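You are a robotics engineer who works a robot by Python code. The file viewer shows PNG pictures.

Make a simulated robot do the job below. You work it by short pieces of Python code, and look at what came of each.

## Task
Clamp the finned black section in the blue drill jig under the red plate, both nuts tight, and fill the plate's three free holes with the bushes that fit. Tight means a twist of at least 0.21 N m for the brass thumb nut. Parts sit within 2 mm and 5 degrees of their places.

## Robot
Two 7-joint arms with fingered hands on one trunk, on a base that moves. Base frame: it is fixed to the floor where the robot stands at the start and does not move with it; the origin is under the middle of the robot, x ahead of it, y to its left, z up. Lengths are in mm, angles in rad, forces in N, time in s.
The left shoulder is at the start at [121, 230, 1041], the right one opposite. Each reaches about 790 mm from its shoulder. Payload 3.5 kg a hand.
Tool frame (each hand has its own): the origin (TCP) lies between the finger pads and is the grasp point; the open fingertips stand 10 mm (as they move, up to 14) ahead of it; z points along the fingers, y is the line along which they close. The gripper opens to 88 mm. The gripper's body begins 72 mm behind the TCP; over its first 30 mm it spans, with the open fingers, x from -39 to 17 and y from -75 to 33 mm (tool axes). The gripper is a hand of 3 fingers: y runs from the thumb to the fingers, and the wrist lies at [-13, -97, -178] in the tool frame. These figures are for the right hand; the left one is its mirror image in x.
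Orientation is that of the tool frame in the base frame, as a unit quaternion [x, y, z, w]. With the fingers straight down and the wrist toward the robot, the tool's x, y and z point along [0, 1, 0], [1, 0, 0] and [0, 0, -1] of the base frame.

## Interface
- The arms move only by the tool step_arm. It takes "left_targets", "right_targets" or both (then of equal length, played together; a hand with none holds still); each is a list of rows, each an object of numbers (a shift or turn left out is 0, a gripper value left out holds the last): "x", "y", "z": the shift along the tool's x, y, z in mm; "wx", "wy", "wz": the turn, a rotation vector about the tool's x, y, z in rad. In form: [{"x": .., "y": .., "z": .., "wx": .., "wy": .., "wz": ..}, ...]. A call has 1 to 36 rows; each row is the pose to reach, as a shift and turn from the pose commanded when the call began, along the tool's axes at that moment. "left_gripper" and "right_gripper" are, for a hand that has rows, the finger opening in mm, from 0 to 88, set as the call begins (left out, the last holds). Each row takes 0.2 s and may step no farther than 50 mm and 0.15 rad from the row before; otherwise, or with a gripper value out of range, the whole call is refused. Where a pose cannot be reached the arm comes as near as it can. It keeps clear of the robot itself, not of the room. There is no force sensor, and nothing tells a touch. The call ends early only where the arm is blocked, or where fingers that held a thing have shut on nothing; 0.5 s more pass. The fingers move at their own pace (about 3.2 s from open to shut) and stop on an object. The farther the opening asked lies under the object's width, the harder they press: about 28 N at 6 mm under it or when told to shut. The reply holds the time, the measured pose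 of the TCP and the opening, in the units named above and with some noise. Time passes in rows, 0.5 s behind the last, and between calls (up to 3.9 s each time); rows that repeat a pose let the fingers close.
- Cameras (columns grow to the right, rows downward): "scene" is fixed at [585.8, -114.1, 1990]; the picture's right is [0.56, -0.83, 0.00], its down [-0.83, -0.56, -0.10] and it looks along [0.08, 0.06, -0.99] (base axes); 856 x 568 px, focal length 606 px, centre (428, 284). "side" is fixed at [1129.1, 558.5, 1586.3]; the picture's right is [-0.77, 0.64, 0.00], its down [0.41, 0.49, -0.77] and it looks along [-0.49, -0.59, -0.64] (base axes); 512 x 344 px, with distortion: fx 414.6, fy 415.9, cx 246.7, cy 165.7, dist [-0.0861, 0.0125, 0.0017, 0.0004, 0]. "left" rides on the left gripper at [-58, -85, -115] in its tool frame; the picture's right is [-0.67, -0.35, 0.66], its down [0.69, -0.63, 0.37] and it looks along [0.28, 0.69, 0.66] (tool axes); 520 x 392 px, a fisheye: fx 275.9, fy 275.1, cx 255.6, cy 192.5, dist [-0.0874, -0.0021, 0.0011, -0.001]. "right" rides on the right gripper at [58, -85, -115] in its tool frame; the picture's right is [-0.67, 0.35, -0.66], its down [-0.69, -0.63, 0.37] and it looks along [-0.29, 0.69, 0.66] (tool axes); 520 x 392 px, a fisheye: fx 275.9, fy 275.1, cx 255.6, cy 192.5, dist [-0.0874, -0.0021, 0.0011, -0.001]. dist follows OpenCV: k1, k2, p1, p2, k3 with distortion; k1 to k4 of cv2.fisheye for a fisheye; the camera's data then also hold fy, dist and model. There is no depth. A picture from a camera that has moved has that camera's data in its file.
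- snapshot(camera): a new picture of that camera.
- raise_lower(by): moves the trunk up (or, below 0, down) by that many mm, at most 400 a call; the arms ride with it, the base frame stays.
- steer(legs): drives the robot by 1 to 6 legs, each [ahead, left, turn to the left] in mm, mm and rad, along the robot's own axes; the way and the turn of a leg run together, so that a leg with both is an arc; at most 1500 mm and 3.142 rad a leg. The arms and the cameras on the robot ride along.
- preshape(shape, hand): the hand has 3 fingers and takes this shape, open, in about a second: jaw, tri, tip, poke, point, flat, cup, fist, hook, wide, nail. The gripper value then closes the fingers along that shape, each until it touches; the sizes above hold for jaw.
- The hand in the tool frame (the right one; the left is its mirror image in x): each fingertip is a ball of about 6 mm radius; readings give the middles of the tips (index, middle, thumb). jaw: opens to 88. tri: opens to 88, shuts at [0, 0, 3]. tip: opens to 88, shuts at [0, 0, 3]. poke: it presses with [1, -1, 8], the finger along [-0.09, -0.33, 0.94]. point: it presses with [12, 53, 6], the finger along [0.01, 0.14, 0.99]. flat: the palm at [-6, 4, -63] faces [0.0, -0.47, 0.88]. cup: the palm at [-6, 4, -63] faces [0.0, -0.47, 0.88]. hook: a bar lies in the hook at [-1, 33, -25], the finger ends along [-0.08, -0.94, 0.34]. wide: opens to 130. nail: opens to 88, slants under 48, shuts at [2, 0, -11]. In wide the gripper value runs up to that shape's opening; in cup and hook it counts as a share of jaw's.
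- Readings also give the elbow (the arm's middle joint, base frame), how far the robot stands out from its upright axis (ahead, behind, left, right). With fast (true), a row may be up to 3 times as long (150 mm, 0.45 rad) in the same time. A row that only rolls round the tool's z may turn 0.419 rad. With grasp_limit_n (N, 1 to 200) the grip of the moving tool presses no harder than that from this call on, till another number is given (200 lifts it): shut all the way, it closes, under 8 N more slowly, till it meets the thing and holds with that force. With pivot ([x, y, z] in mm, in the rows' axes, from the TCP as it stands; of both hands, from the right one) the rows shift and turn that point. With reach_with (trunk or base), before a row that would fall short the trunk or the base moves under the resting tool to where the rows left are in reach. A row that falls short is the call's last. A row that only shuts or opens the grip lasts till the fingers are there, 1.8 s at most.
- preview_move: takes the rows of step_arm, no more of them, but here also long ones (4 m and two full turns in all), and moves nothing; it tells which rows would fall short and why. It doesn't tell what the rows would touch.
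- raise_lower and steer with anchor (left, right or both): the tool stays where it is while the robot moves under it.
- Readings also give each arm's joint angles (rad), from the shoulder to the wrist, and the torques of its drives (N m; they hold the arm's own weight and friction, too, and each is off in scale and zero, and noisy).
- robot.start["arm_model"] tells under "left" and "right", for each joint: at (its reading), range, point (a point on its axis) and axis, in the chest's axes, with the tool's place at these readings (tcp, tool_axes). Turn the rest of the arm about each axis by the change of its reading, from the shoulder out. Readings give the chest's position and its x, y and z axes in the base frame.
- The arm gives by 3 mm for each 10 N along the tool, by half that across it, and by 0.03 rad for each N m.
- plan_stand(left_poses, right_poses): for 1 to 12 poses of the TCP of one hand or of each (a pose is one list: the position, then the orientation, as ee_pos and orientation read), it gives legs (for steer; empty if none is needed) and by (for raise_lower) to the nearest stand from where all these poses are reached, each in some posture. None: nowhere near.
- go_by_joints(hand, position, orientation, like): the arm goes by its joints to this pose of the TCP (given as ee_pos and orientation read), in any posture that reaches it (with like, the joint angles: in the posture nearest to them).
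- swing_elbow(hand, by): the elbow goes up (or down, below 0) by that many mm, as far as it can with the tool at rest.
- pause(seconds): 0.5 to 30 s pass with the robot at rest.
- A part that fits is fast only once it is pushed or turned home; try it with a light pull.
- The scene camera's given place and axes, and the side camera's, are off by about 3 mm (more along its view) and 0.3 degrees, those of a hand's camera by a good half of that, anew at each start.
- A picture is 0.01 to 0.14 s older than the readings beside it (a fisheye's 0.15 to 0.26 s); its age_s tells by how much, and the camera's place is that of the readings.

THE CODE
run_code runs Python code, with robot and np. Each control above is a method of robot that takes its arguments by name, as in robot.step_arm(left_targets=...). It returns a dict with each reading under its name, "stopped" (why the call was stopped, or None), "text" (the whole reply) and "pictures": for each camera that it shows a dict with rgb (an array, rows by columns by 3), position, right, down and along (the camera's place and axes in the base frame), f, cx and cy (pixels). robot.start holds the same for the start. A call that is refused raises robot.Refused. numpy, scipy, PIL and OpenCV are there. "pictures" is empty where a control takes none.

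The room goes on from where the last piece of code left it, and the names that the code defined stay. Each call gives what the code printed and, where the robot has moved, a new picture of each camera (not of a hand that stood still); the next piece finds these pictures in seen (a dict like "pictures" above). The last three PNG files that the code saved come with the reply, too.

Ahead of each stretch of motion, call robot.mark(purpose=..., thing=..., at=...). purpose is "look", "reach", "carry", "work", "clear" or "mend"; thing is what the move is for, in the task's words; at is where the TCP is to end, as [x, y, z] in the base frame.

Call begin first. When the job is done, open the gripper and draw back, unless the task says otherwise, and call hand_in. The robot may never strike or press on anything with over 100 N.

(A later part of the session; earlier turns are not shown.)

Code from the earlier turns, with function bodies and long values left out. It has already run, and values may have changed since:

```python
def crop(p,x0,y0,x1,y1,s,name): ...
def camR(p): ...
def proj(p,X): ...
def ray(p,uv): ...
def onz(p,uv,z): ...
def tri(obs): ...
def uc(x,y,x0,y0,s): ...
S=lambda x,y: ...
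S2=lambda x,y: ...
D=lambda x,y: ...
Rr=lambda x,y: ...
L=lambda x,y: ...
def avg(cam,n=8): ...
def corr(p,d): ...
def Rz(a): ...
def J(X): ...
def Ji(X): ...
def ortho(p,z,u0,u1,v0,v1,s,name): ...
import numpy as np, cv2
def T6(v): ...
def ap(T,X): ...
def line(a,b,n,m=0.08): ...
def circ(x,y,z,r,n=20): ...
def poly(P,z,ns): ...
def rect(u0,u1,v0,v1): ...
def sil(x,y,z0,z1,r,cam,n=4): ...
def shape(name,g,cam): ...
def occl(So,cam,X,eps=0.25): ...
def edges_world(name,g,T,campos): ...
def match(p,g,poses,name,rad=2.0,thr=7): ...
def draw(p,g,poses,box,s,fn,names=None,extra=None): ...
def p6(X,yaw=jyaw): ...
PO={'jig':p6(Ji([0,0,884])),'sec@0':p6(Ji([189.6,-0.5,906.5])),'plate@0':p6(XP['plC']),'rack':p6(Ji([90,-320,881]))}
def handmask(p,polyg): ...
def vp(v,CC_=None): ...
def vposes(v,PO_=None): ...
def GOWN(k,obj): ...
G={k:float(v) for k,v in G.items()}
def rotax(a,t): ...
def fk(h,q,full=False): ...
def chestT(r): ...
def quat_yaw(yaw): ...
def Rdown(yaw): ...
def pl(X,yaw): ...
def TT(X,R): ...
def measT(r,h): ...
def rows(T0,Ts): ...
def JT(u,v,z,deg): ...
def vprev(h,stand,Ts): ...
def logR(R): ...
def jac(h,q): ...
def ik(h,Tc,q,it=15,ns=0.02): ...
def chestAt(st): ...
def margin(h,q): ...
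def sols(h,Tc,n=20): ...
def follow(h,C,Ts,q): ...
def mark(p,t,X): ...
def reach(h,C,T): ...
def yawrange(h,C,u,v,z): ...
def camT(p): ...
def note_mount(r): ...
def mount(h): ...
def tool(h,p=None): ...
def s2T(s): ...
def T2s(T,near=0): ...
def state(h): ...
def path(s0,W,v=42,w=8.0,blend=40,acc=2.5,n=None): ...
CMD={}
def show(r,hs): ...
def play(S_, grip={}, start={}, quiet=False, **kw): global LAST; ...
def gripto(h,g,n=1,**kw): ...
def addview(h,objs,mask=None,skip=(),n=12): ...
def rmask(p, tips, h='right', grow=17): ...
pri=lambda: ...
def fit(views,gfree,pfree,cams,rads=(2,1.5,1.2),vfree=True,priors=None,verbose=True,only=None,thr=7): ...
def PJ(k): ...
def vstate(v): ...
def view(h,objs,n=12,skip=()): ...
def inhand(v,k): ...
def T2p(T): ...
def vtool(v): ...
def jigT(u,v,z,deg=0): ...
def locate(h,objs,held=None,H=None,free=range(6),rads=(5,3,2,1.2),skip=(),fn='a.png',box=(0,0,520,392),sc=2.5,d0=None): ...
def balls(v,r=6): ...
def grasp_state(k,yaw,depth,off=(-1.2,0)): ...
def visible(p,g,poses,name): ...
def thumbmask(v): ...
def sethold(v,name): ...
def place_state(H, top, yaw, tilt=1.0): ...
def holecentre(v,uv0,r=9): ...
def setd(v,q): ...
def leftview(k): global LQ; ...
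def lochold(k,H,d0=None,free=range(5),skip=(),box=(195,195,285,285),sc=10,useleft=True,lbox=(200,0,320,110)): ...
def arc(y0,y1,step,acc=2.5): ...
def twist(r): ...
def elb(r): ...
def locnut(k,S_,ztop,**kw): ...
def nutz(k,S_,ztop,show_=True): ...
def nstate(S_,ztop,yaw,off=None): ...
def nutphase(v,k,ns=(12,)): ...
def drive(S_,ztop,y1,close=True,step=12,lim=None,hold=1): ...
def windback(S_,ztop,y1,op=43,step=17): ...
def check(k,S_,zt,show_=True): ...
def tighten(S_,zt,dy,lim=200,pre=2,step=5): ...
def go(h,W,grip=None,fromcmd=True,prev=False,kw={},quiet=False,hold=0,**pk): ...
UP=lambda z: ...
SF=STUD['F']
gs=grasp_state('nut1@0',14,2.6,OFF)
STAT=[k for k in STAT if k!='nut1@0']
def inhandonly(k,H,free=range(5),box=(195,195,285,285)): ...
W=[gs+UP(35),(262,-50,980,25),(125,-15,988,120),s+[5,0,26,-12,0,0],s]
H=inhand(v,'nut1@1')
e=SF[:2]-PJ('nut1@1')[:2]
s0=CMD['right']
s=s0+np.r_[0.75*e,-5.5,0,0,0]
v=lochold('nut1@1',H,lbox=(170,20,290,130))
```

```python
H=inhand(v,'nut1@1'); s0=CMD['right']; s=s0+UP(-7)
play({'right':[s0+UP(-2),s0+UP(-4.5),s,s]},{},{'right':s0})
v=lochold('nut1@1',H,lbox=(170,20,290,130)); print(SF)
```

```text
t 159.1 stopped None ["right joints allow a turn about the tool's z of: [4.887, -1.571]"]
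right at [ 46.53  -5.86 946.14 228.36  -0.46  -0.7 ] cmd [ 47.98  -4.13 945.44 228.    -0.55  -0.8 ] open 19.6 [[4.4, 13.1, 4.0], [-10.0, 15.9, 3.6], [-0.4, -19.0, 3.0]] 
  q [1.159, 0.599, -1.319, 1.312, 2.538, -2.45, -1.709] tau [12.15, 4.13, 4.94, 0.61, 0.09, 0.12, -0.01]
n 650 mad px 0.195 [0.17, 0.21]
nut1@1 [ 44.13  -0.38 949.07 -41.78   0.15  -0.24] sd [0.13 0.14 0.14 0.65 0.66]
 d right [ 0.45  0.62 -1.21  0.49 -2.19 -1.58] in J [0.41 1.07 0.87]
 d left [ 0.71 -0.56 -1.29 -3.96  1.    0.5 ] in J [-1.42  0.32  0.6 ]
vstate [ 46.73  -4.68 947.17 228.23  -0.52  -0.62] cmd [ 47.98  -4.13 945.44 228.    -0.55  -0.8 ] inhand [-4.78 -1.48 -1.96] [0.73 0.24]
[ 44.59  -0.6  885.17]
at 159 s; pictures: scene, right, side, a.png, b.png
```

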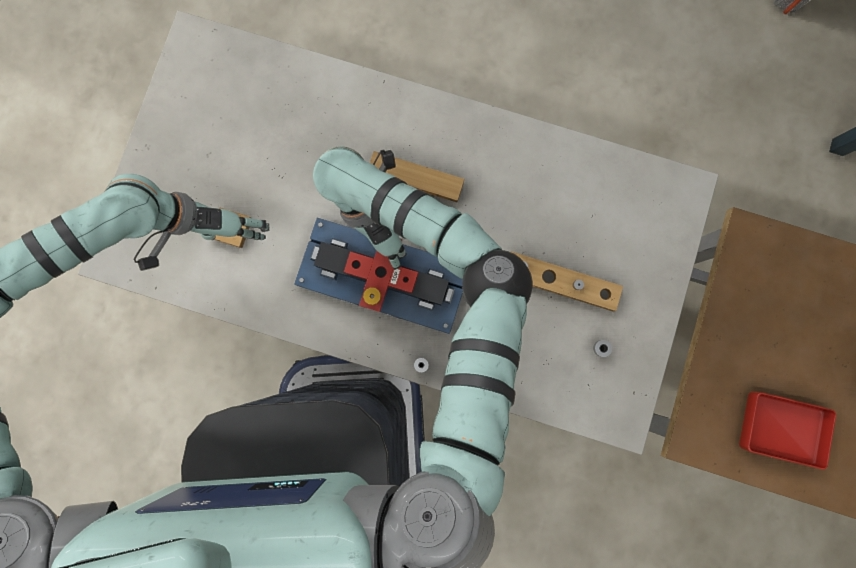

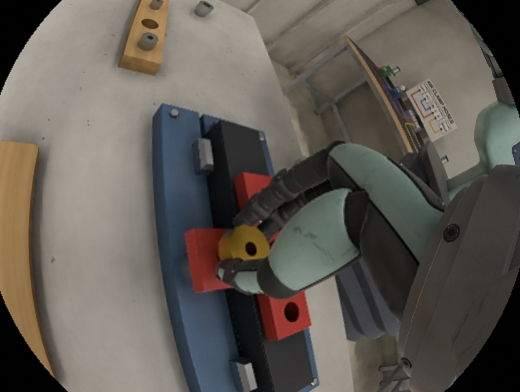

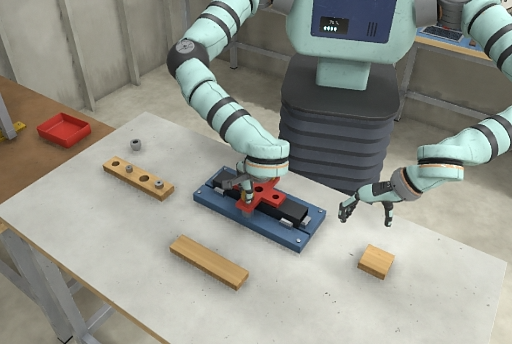

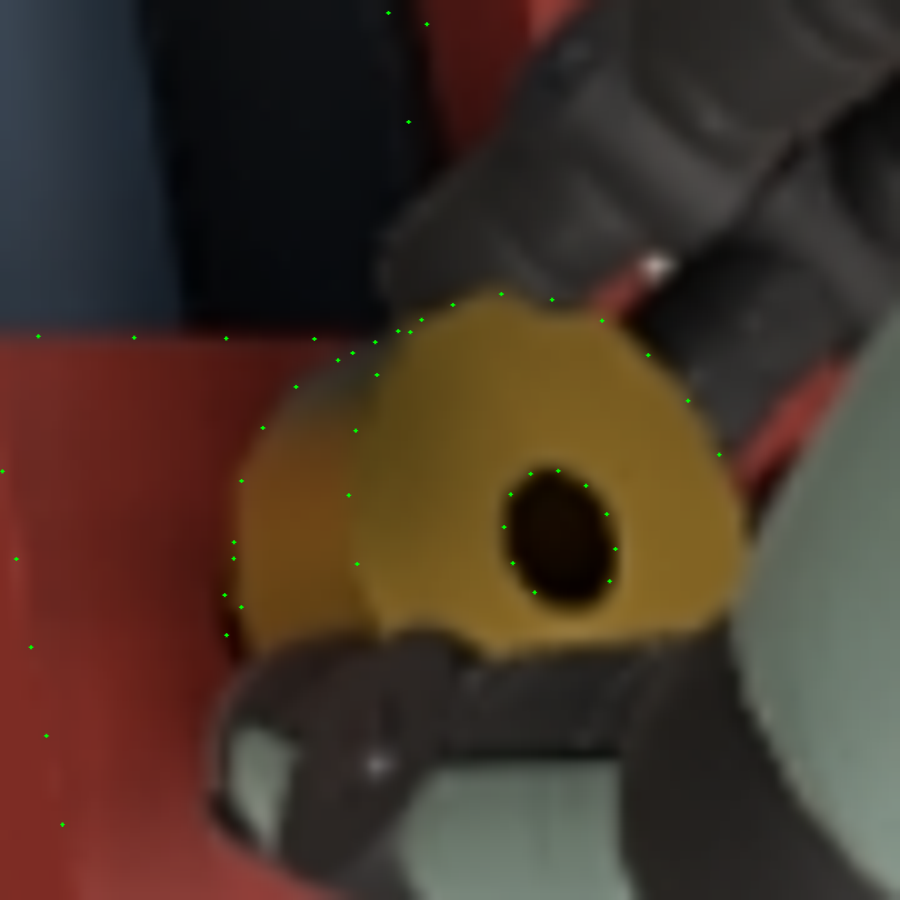

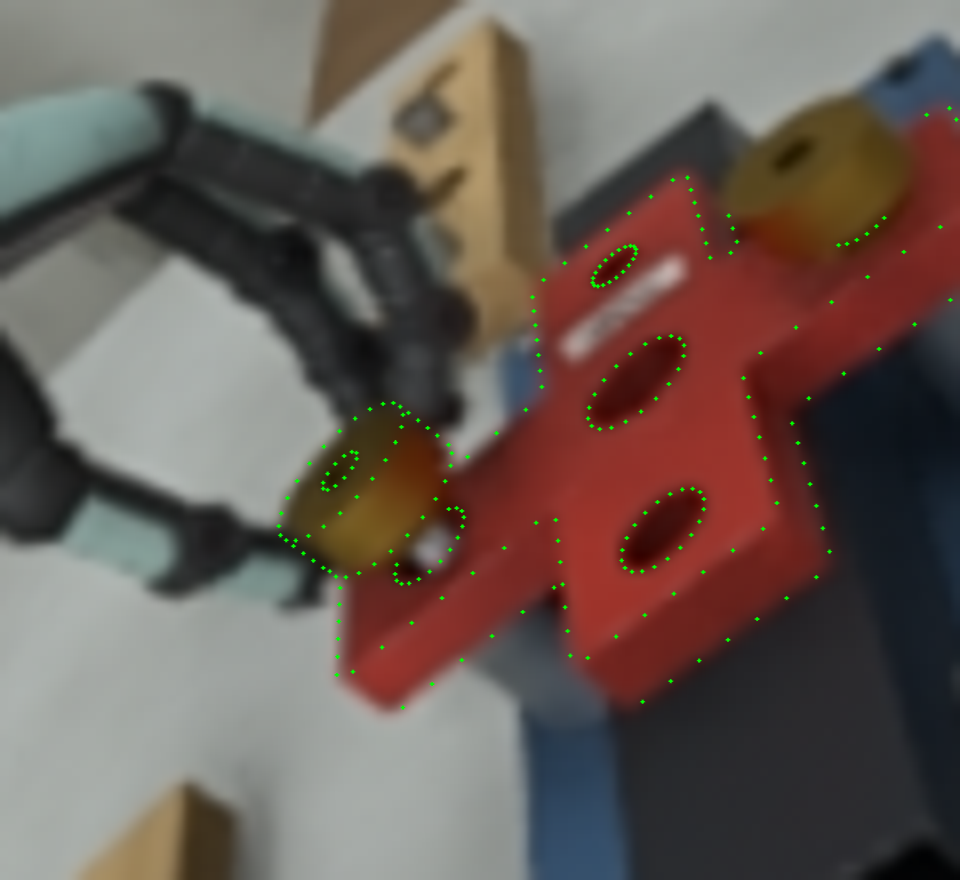

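```python
mark('work','brass thumb nut',Ji(SF+[0,0,57]))
s0=CMD['right']+[-0.7,-0.4,0,0,0,0]
f=arc(228,0,11,4); ss=[]
for i,x in enumerate(f):
    s=nstate(SF,947.4-1.0*x,228*(1-x),(-4.5+0.8*x,-1.6+0.4*x)); s[4:]=s0[4:]*max(0,1-(i+1)/2); ss.append(s)
ss.append(ss[-1])
play({'right':ss},{},{'right':s0})
_nz=nutz
v,ph=check('nut1@1',SF,948); crop(v['left']['p'],170,20,290,130,8,'b.png')
```

```text
t 164.3 stopped None ["right joints allow a turn about the tool's z of: [0.873, -5.585]"]
right at [ 46.1    3.66 945.33  -0.1    0.31  -0.26] cmd [ 45.79   3.1  943.8    0.    -0.    -0.  ] open 22.0 [[5.6, 13.7, 3.0], [-8.4, 16.1, 2.9], [1.1, -17.5, 1.9]] 
  q [0.492, 0.66, -0.81, 2.084, 0.88, -2.105, 2.087] tau [6.0, 4.52, 3.27, 2.96, -0.04, -0.67, -0.11]
nut top: right cam 947.39 left cam 947.70 gap 3.89 vstate [ 46.1    3.53 944.95   0.86   0.23  -0.52] err [ 0.31  0.44  1.15  0.86  0.23 -0.52] twist 0.03
   phase (12, 0.562, 15.1) in hand 14.2 nut in hand [-4.1  -1.55 -2.48]
at 164 s; pictures: scene, right, side, a.png, b.png
```

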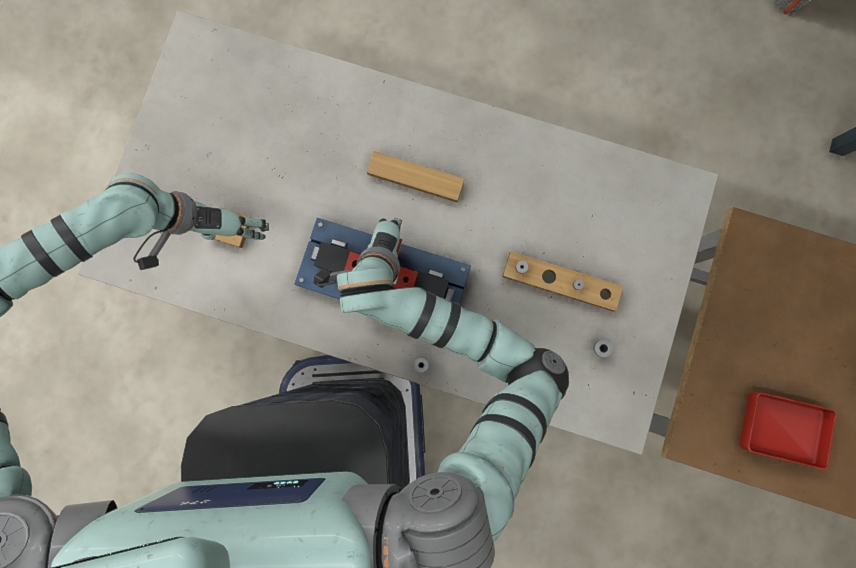

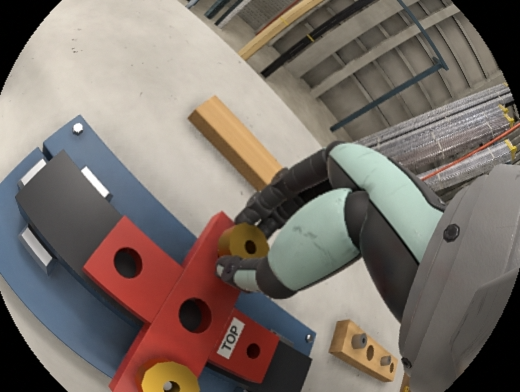

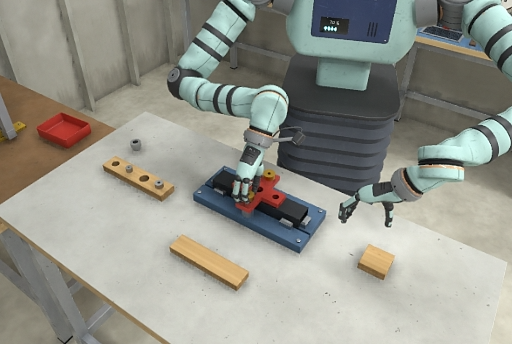

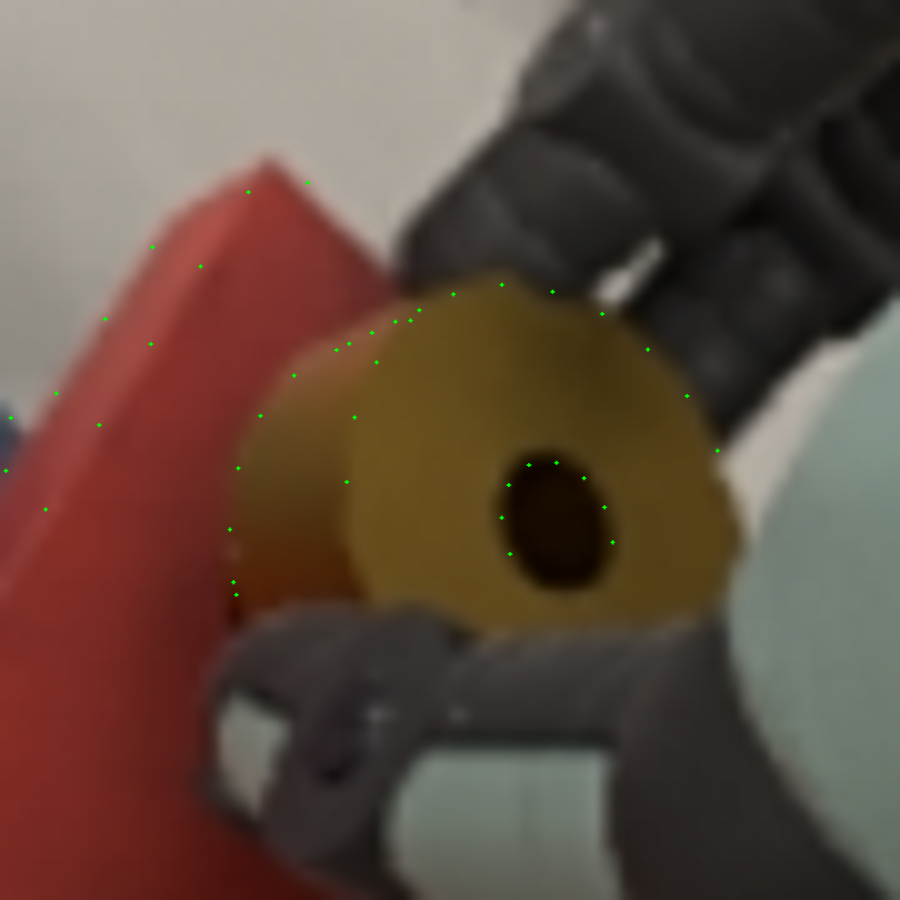

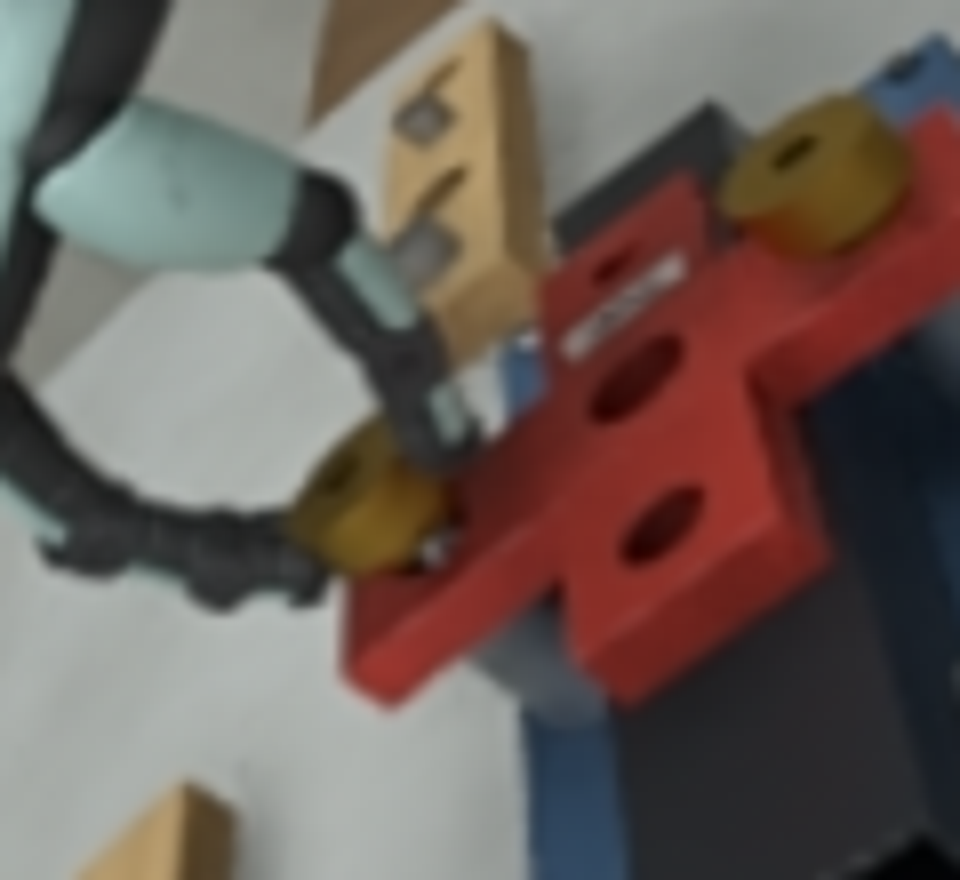

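```python
zt=947.8; OFF=(-1.6,-0.6)
print(robot.preview_move(right_targets=rows(s2T(CMD['right']),[s2T(nstate(SF,zt,a)) for a in list(range(20,281,20))+list(range(260,-1,-20))]))['text'])
for i in range(2):
    r=windback(SF,zt,280)
    if r['stopped']: break
    r=drive(SF,zt,0,lim=12,step=13); zt-=0.97; print('elbow',elb(r))
    if r['stopped']: break
    v,ph=check('nut1@1',SF,zt); crop(v['left']['p'],170,20,290,130,8,'b.png')
    if twist(r)[0]>0.18: break
```

```text
every row is in reach
right fingertips at the last pose, as now bent (base frame): [[703.0, 53.0, 942.0], [708.0, 40.0, 942.0], [673.0, 40.0, 943.0]]
t 170.4 stopped None ["right joints allow a turn about the tool's z of: [3.316, -0.698]"]
right at [ 45.09  -0.95 946.91 280.43   0.24  -0.19] cmd [ 46.27  -0.92 945.2  280.     0.     0.  ] open 42.3 [[5.0, 28.0, 2.9], [-8.8, 27.0, 3.2], [0.4, -28.6, 1.9]] 
  q [1.23, 0.621, -1.487, 1.616, 2.176, -2.443, -2.306] tau [12.11, 3.35, 5.3, 0.23, -0.04, -0.16, 0.07]
t 177.5 stopped None ["right joints allow a turn about the tool's z of: [0.349, -1.222]"]
right at [ 45.05   1.11 944.27   0.07   0.27   0.  ] cmd [ 45.19   1.   944.23   0.     0.     0.  ] open 21.8 [[6.1, 13.8, 3.0], [-9.2, 14.9, 2.9], [1.3, -18.4, 2.3]] 
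  q [0.843, 0.874, -1.229, 2.1, 1.026, -1.934, 2.382] tau [8.99, 4.99, 4.15, 1.81, -0.08, -0.5, -0.04]
elbow [ -33.29 -297.75 1166.8 ]
nut top: right cam 946.31 left cam 946.68 gap 2.81 vstate [ 46.19   1.55 944.71   0.55   0.32  -0.08] err [ 0.99  0.55  0.48  0.55  0.32 -0.08] twist 0.04
   phase (12, 0.029, 7.4) in hand 6.8 nut in hand [-2.13 -1.61 -1.61]
t 183.7 stopped None ["right joints allow a turn about the tool's z of: [3.316, -0.698]"]
right at [ 46.34  -1.41 944.39 280.16   0.24  -0.09] cmd [ 46.27  -0.92 944.23 280.     0.     0.  ] open 42.6 [[4.7, 27.5, 2.8], [-8.8, 26.9, 2.9], [-0.9, -28.1, 1.7]] 
  q [1.258, 0.621, -1.531, 1.611, 2.162, -2.377, -2.344] tau [12.61, 3.68, 5.15, 0.24, -0.06, -0.09, 0.04]
t 190.8 stopped None ["right joints allow a turn about the tool's z of: [0.349, -1.222]"]
right at [ 44.67   2.64 943.84   0.09   0.34  -0.02] cmd [ 45.19   1.   943.26   0.     0.     0.  ] open 21.2 [[5.4, 15.1, 3.0], [-8.4, 16.1, 2.9], [1.2, -17.7, 2.4]] 
  q [0.88, 0.883, -1.276, 2.096, 1.026, -1.906, 2.407] tau [8.58, 5.34, 4.62, 1.44, -0.13, -0.19, -0.07]
elbow [ -30.24 -294.06 1173.  ]
nut top: right cam 945.44 left cam 945.77 gap 1.94 vstate [ 45.66   2.21 943.91   1.05   0.56   0.1 ] err [0.46 1.22 0.65 1.05 0.56 0.1 ] twist -0.07
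   phase (12, 0.053, 11.5) in hand 10.4 nut in hand [-2.78 -1.12 -1.56]
at 191 s; pictures: scene, side, a.png, b.png
```

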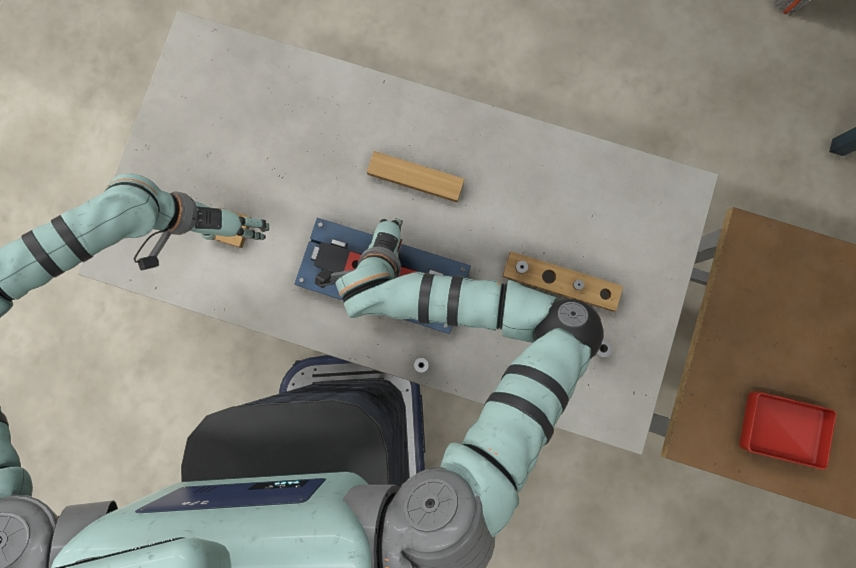

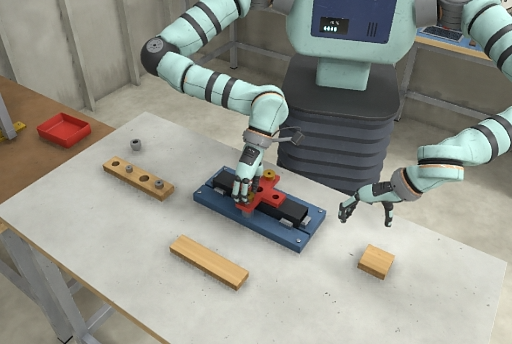

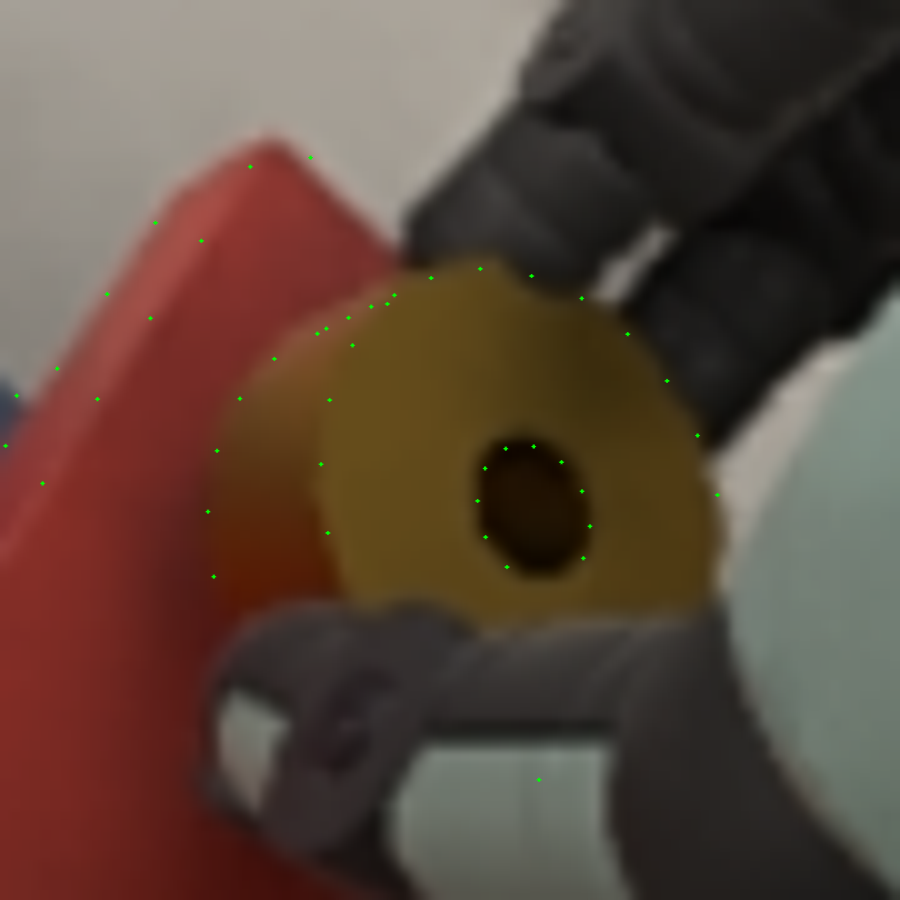

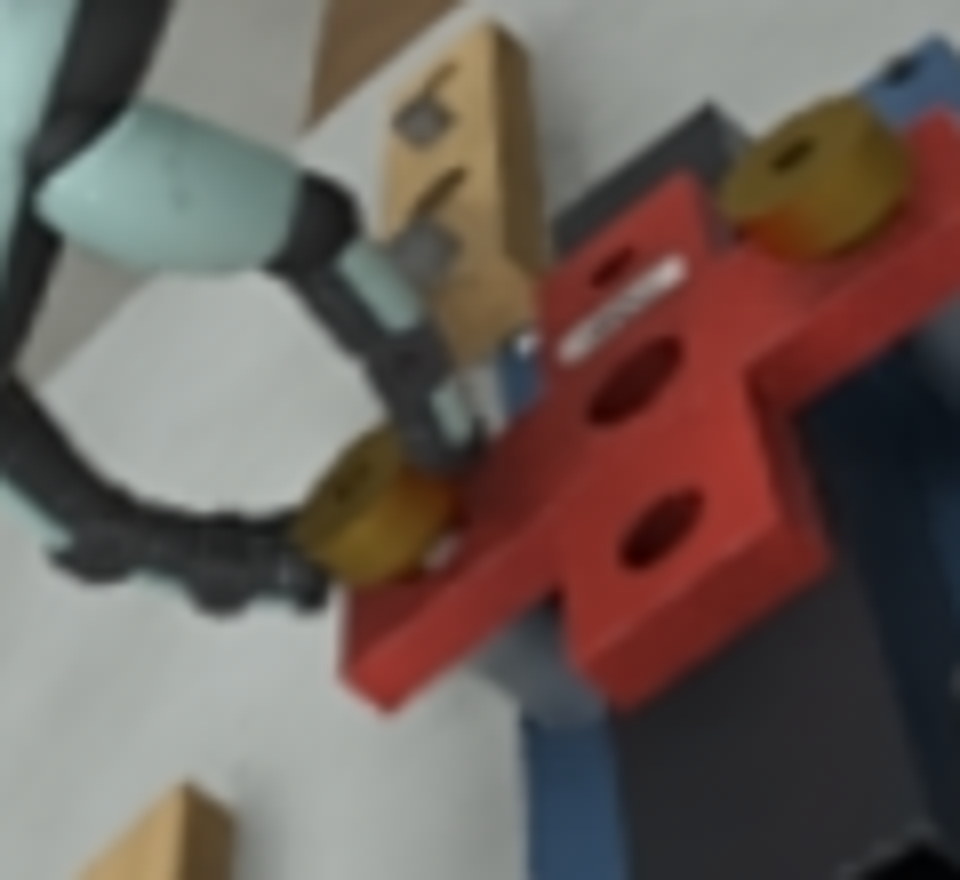

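```python
def check(k,S_,zt,show_=True):
    v=nutz(k,S_,zt,show_); keep=PO[k].copy()
    fit([v],[],{k:[0,1]},[],rads=(2,1.2),thr=4,vfree=False,only=[k],verbose=False)
    ph=nutphase(v,k)[0]; y=vstate(v)[3]
    print('   phase',ph,'in hand %.1f'%((ph[2]-y)%30),'nut in hand',inhand(v,k)[:3,3]); PO[k]=keep
    if show_: crop(v['left']['p'],170,10,310,130,7,'b.png')
    return v,(ph[2]-y)%30
for i in range(2):
    r=windback(SF,zt,280)
    if r['stopped']: break
    r=drive(SF,zt,0,lim=12,step=13); zt-=0.97; print('elbow',elb(r))
    if r['stopped']: break
    v,ph=check('nut1@1',SF,zt)
    if twist(r)[0]>0.15: break
```

```text
t 197.1 stopped None ["right joints allow a turn about the tool's z of: [3.316, -0.698]"]
right at [ 46.91  -0.87 944.29 280.28  -0.17   0.09] cmd [ 46.27  -0.92 943.26 280.     0.     0.  ] open 42.2 [[5.0, 28.0, 2.8], [-8.3, 28.0, 3.5], [0.2, -27.9, 3.5]] 
  q [1.309, 0.62, -1.599, 1.606, 2.155, -2.293, -2.391] tau [12.94, 4.18, 5.01, 0.28, -0.03, -0.11, 0.08]
t 204.3 stopped None ["right joints allow a turn about the tool's z of: [0.349, -1.222]"]
right at [ 45.93   1.68 943.55  -0.14   0.39  -0.4 ] cmd [ 45.19   1.   942.29   0.     0.     0.  ] open 20.8 [[4.7, 14.7, 2.0], [-8.8, 16.8, 4.4], [1.4, -19.3, 2.4]] 
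  q [0.888, 0.887, -1.292, 2.1, 1.023, -1.906, 2.423] tau [9.76, 6.48, 4.62, 1.06, -0.29, -0.98, -0.06]
elbow [ -26.51 -295.56 1174.8 ]
nut top: right cam 944.69 left cam 944.74 gap 1.19 vstate [ 45.74   1.82 943.25   1.36   0.21  -0.16] err [ 0.55  0.82  0.96  1.36  0.21 -0.16] twist 0.07
   phase (12, 0.099, 28.3) in hand 26.9 nut in hand [-2.09 -1.01 -1.45]
t 210.5 stopped None ["right joints allow a turn about the tool's z of: [3.316, -0.698]"]
right at [ 45.81  -0.52 942.55 280.28   0.22  -0.05] cmd [ 46.27  -0.92 942.29 280.     0.     0.  ] open 42.2 [[4.4, 27.0, 3.9], [-9.8, 28.2, 2.6], [-0.6, -28.3, 2.5]] 
  q [1.316, 0.62, -1.607, 1.611, 2.15, -2.276, -2.395] tau [12.27, 4.26, 5.07, 0.31, -0.12, -0.2, 0.05]
t 218.0 stopped None ["right joints allow a turn about the tool's z of: [0.524, -1.396]"]
right at [ 45.53   1.86 941.38   0.05   0.33  -0.31] cmd [ 45.19   1.   941.32   0.     0.     0.  ] open 20.4 [[4.6, 14.4, 3.3], [-8.8, 16.4, 2.3], [0.9, -17.3, 1.9]] 
  q [0.681, 0.805, -1.052, 2.089, 0.963, -2.004, 2.272] tau [6.98, 6.27, 3.9, 1.27, -0.05, -0.98, -0.14]
elbow [ -62.14 -303.11 1127.7 ]
nut top: right cam 943.62 left cam 943.82 gap 0.12 vstate [ 45.24   2.64 941.82   0.27   0.22  -0.23] err [ 0.04  1.65  0.5   0.27  0.22 -0.23] twist 0.05
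   phase (12, 0.124, 4.2) in hand 3.9 nut in hand [-2.9  -0.37 -1.81]
at 218 s; pictures: scene, side, a.png, b.png
```

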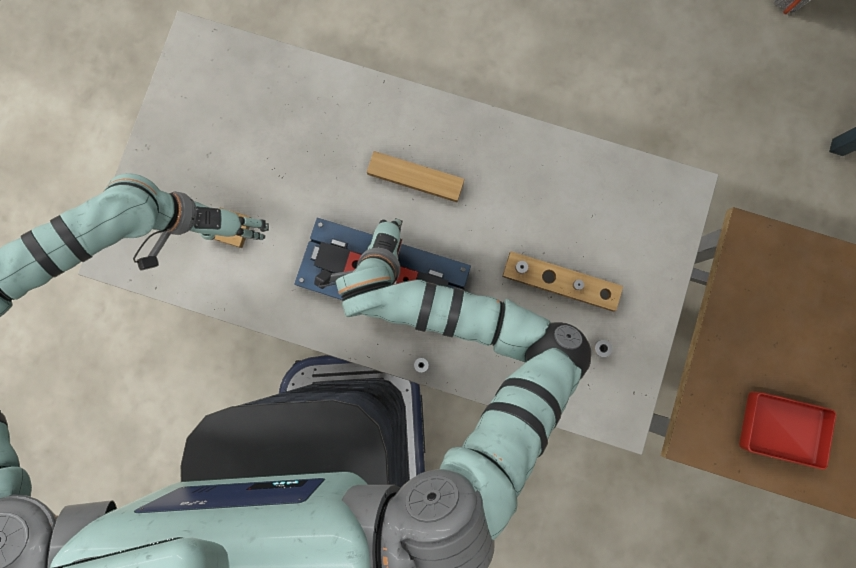

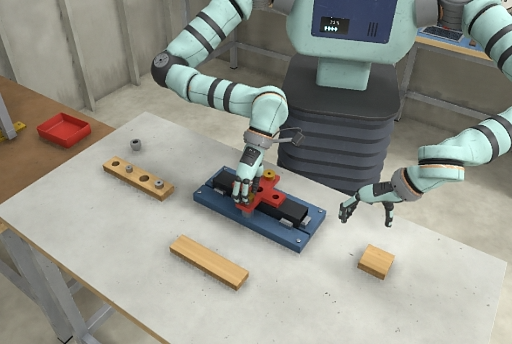

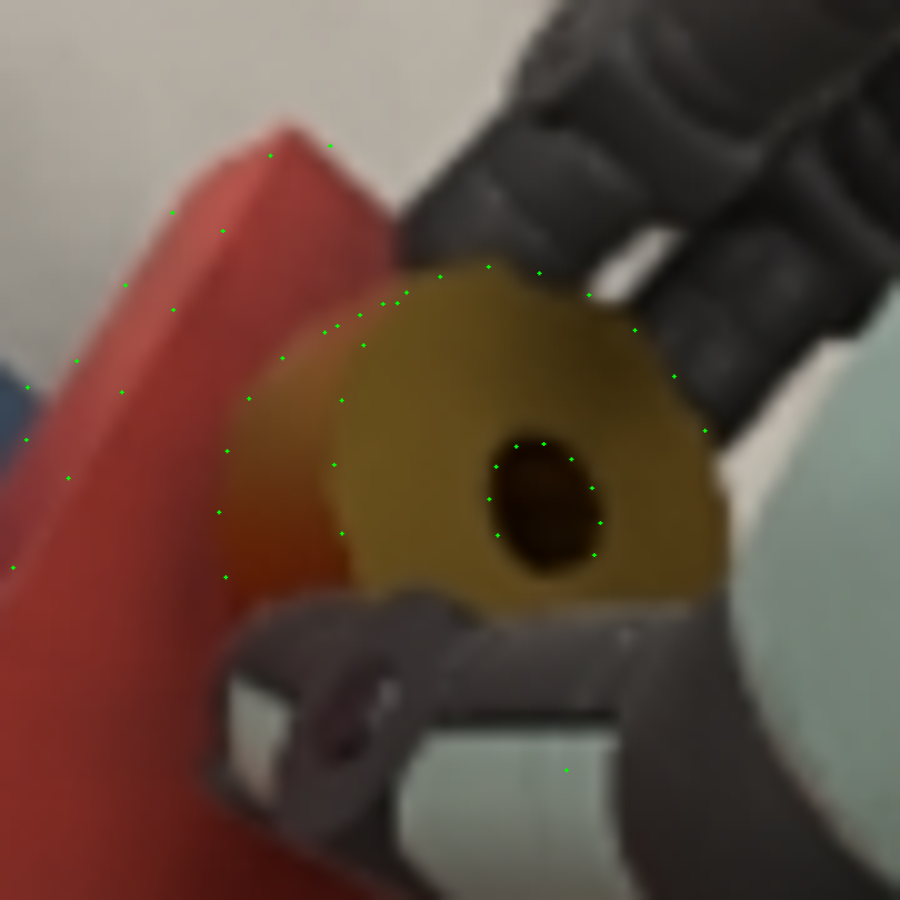

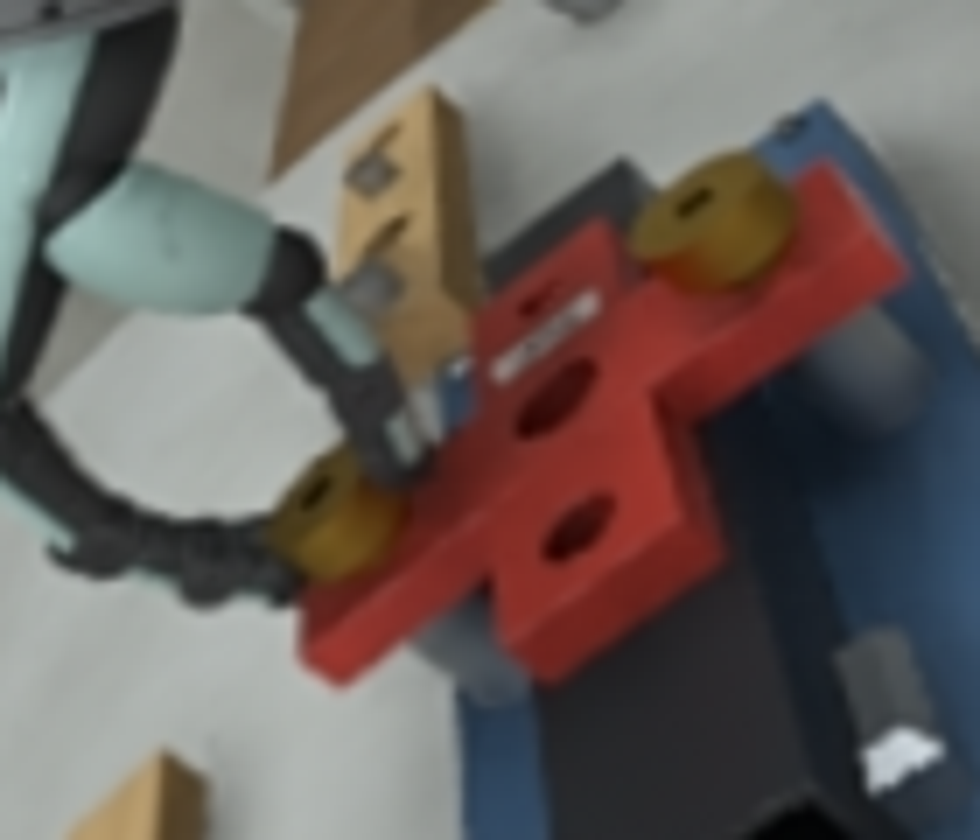

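```python
zt=943.7; OFF=(-1.0,-0.6)
r=windback(SF,zt,235); v,ph0=check('nut1@1',SF,zt,False); base=twist(r)[0]
for i,y in enumerate((195,155,115,75,35)):
    y0=CMD['right'][3]
    r=drive(SF,zt,y,close=(i==0),lim=14,step=11); zt-=(y0-y)/360*1.25
    v,ph=check('nut1@1',SF,zt)
    if r['stopped'] or twist(r)[0]>0.15 or abs((ph-ph0+15)%30-15)>7: break
    ph0=ph
```

```text
t 223.3 stopped None ["right joints allow a turn about the tool's z of: [2.443, -1.571]"]
right at [ 43.9   -1.8  941.73 235.38   0.2    0.13] cmd [ 45.07  -1.67 941.1  235.     0.     0.  ] open 43.3 [[5.1, 27.6, 2.9], [-9.8, 28.0, 3.6], [0.5, -27.8, 3.3]] 
  q [1.246, 0.602, -1.475, 1.337, 2.496, -2.297, -1.909] tau [12.76, 3.87, 5.13, 0.03, 0.08, 0.0, 0.1]
nut top: right cam 943.87 left cam 943.84 gap 0.37 vstate [ 42.99  -2.03 940.85 235.3   -0.3   -0.22] err [-2.08 -0.36 -0.25  0.3  -0.3  -0.22] twist 0.10
   phase (12, 0.183, 10.1) in hand 14.8 nut in hand [ 0.57 -2.07 -3.02]
t 227.1 stopped None ["right joints allow a turn about the tool's z of: [1.745, -2.269]"]
right at [ 43.42  -0.55 941.84 195.25   0.03   0.04] cmd [ 44.27  -1.72 940.96 195.     0.     0.  ] open 20.4 [[5.4, 14.1, 4.3], [-8.8, 14.0, 3.0], [-1.2, -20.1, 1.9]] 
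  q [1.199, 0.691, -1.419, 1.265, 2.597, -2.016, -1.614] tau [13.32, 6.25, 4.4, -0.93, -0.37, -0.38, 0.17]
nut top: right cam 944.20 left cam 943.81 gap 0.70 vstate [ 42.59  -0.98 942.18 196.85  -0.06  -0.17] err [-1.68  0.75  1.21  1.85 -0.06 -0.17] twist 0.10
   phase (12, 0.237, 29.7) in hand 12.8 nut in hand [ 0.   -2.16 -2.02]
t 228.7 stopped None ["right joints allow a turn about the tool's z of: [1.047, -2.967]"]
right at [ 43.18  -0.53 939.9  155.39  -0.07   0.06] cmd [ 43.63  -1.26 940.82 155.     0.     0.  ] open 20.4 [[5.4, 14.1, 4.3], [-10.1, 13.7, 2.4], [1.0, -19.9, 1.8]] 
  q [1.101, 0.866, -1.346, 1.408, 2.512, -1.553, -1.314] tau [11.83, 7.56, 5.0, 0.15, -0.02, -0.31, 0.18]
nut top: right cam 944.96 left cam 943.71 gap 1.45 vstate [ 43.24   0.44 942.24 156.5   -0.31  -0.31] err [-0.39  1.7   1.42  1.5  -0.31 -0.31] twist 0.12
   phase (12, 0.268, 17.3) in hand 10.8 nut in hand [ 0.31 -1.8  -2.7 ]
t 230.2 stopped None ["right joints allow a turn about the tool's z of: [0.349, -3.665]"]
right at [ 42.06  -0.29 941.15 115.26   0.13  -0.25] cmd [ 43.43  -0.48 940.68 115.     0.     0.  ] open 21.0 [[4.6, 14.5, 2.8], [-10.1, 15.2, 3.4], [1.7, -17.9, 2.0]] 
  q [1.016, 1.065, -1.349, 1.691, 2.201, -0.939, -0.878] tau [11.21, 7.46, 5.11, -0.89, -0.2, -0.02, -0.02]
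nut top: right cam 944.08 left cam 943.77 gap 0.58 vstate [ 42.02   0.38 941.13 117.89   0.17  -0.15] err [-1.41  0.86  0.45  2.89  0.17 -0.15] twist 0.02
   phase (12, 0.195, 15.2) in hand 17.3 nut in hand [-1.69 -1.95 -2.94]
t 231.7 stopped None ["right joints allow a turn about the tool's z of: [1.745, 0.0]"]
right at [ 41.8    0.08 940.51  75.58   0.16   0.03] cmd [ 43.78   0.24 940.54  75.     0.     0.  ] open 20.1 [[4.6, 14.5, 2.8], [-9.0, 15.5, 4.4], [-0.1, -18.7, 2.1]] 
  q [1.045, 1.171, -1.494, 1.962, 1.223, -0.559, 0.398] tau [9.16, 8.22, 4.73, -1.27, -0.34, -0.37, -0.03]
nut top: right cam 943.86 left cam 943.52 gap 0.36 vstate [ 42.27   1.39 941.33  77.84   0.07   0.02] err [-1.51  1.16  0.79  2.84  0.07  0.02] twist 0.10
   phase (12, 0.278, 14.0) in hand 26.2 nut in hand [-2.47 -1.33 -2.53]
at 232 s; pictures: scene, right, side, a.png, b.png
```

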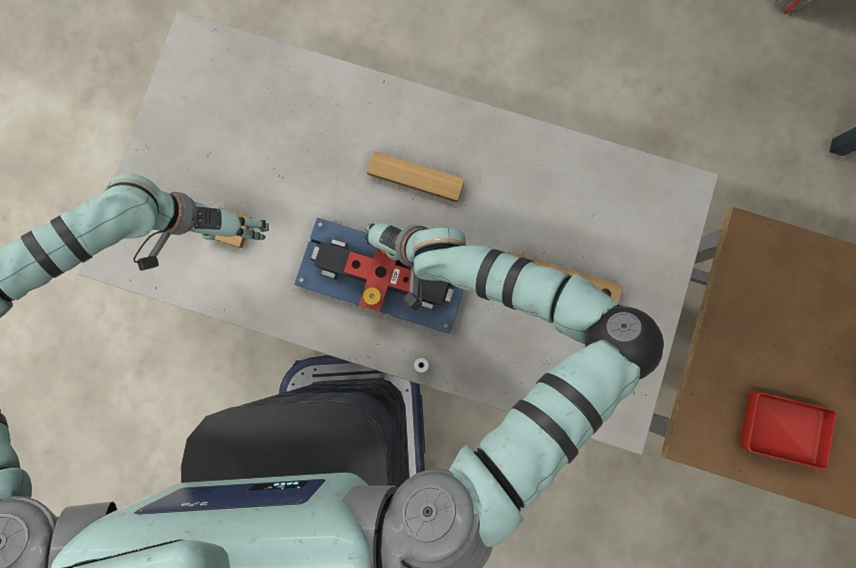

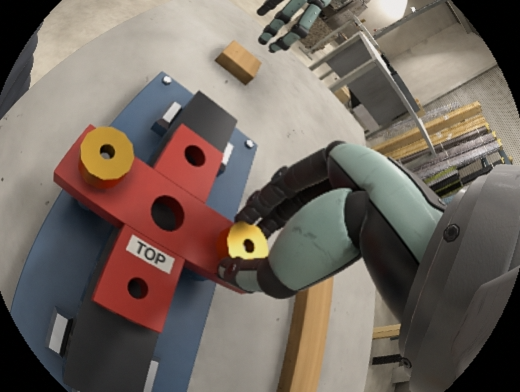

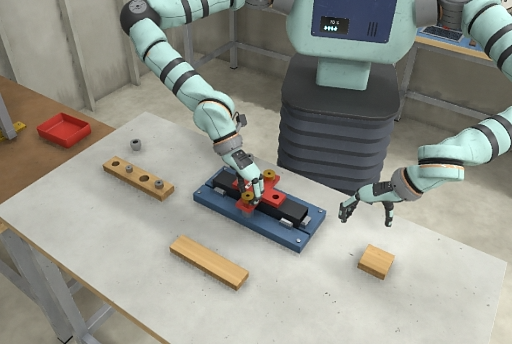

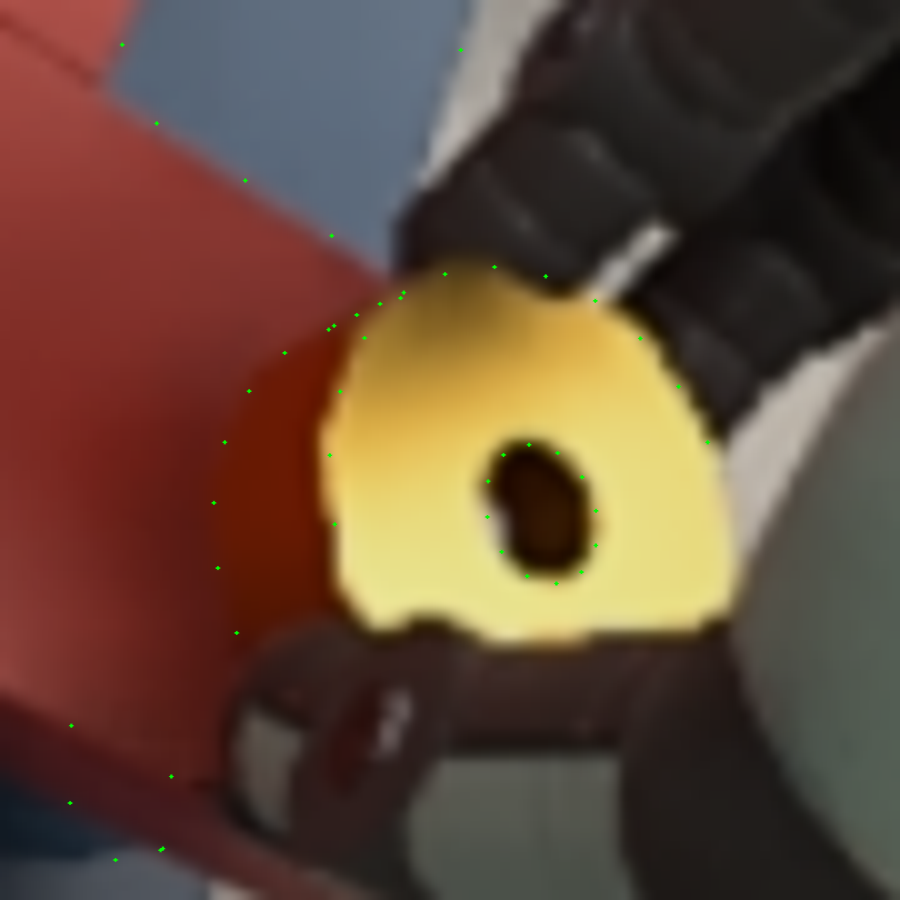

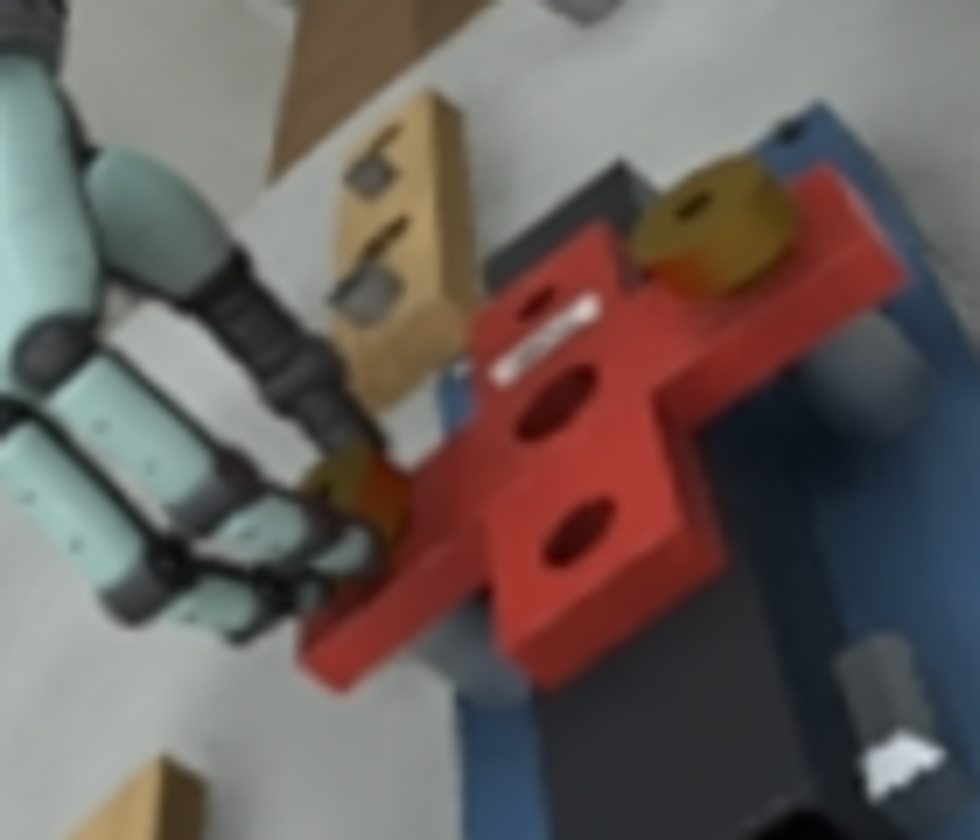

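```python
zt=943.5
r=tighten(SF,zt,18,lim=18,pre=0,step=6); v,ph=check('nut1@1',SF,zt)
```

```text
t 232.9 stopped None ["right joints allow a turn about the tool's z of: [1.571, -0.349]"]
right at [ 41.99   2.66 942.35  57.58   0.42  -0.18] cmd [ 44.08   0.44 940.9   57.     0.     0.  ] open 18.9 [[5.8, 13.8, 3.3], [-9.0, 15.5, 4.4], [-1.1, -17.8, 2.5]] 
  q [0.883, 1.141, -1.314, 2.056, 0.897, -0.833, 1.004] tau [9.68, 9.05, 6.23, -0.7, -0.69, -0.73, 0.01]
nut top: right cam 943.47 left cam 943.41 gap -0.03 vstate [ 42.74   1.99 941.76  59.31   0.2    0.04] err [-1.34  1.55  0.86  2.31  0.2   0.04] twist 0.19
   phase (12, 0.241, 27.6) in hand 28.3 nut in hand [-2.68 -0.9  -1.72]
at 233 s; pictures: scene, right, side, a.png, b.png
```

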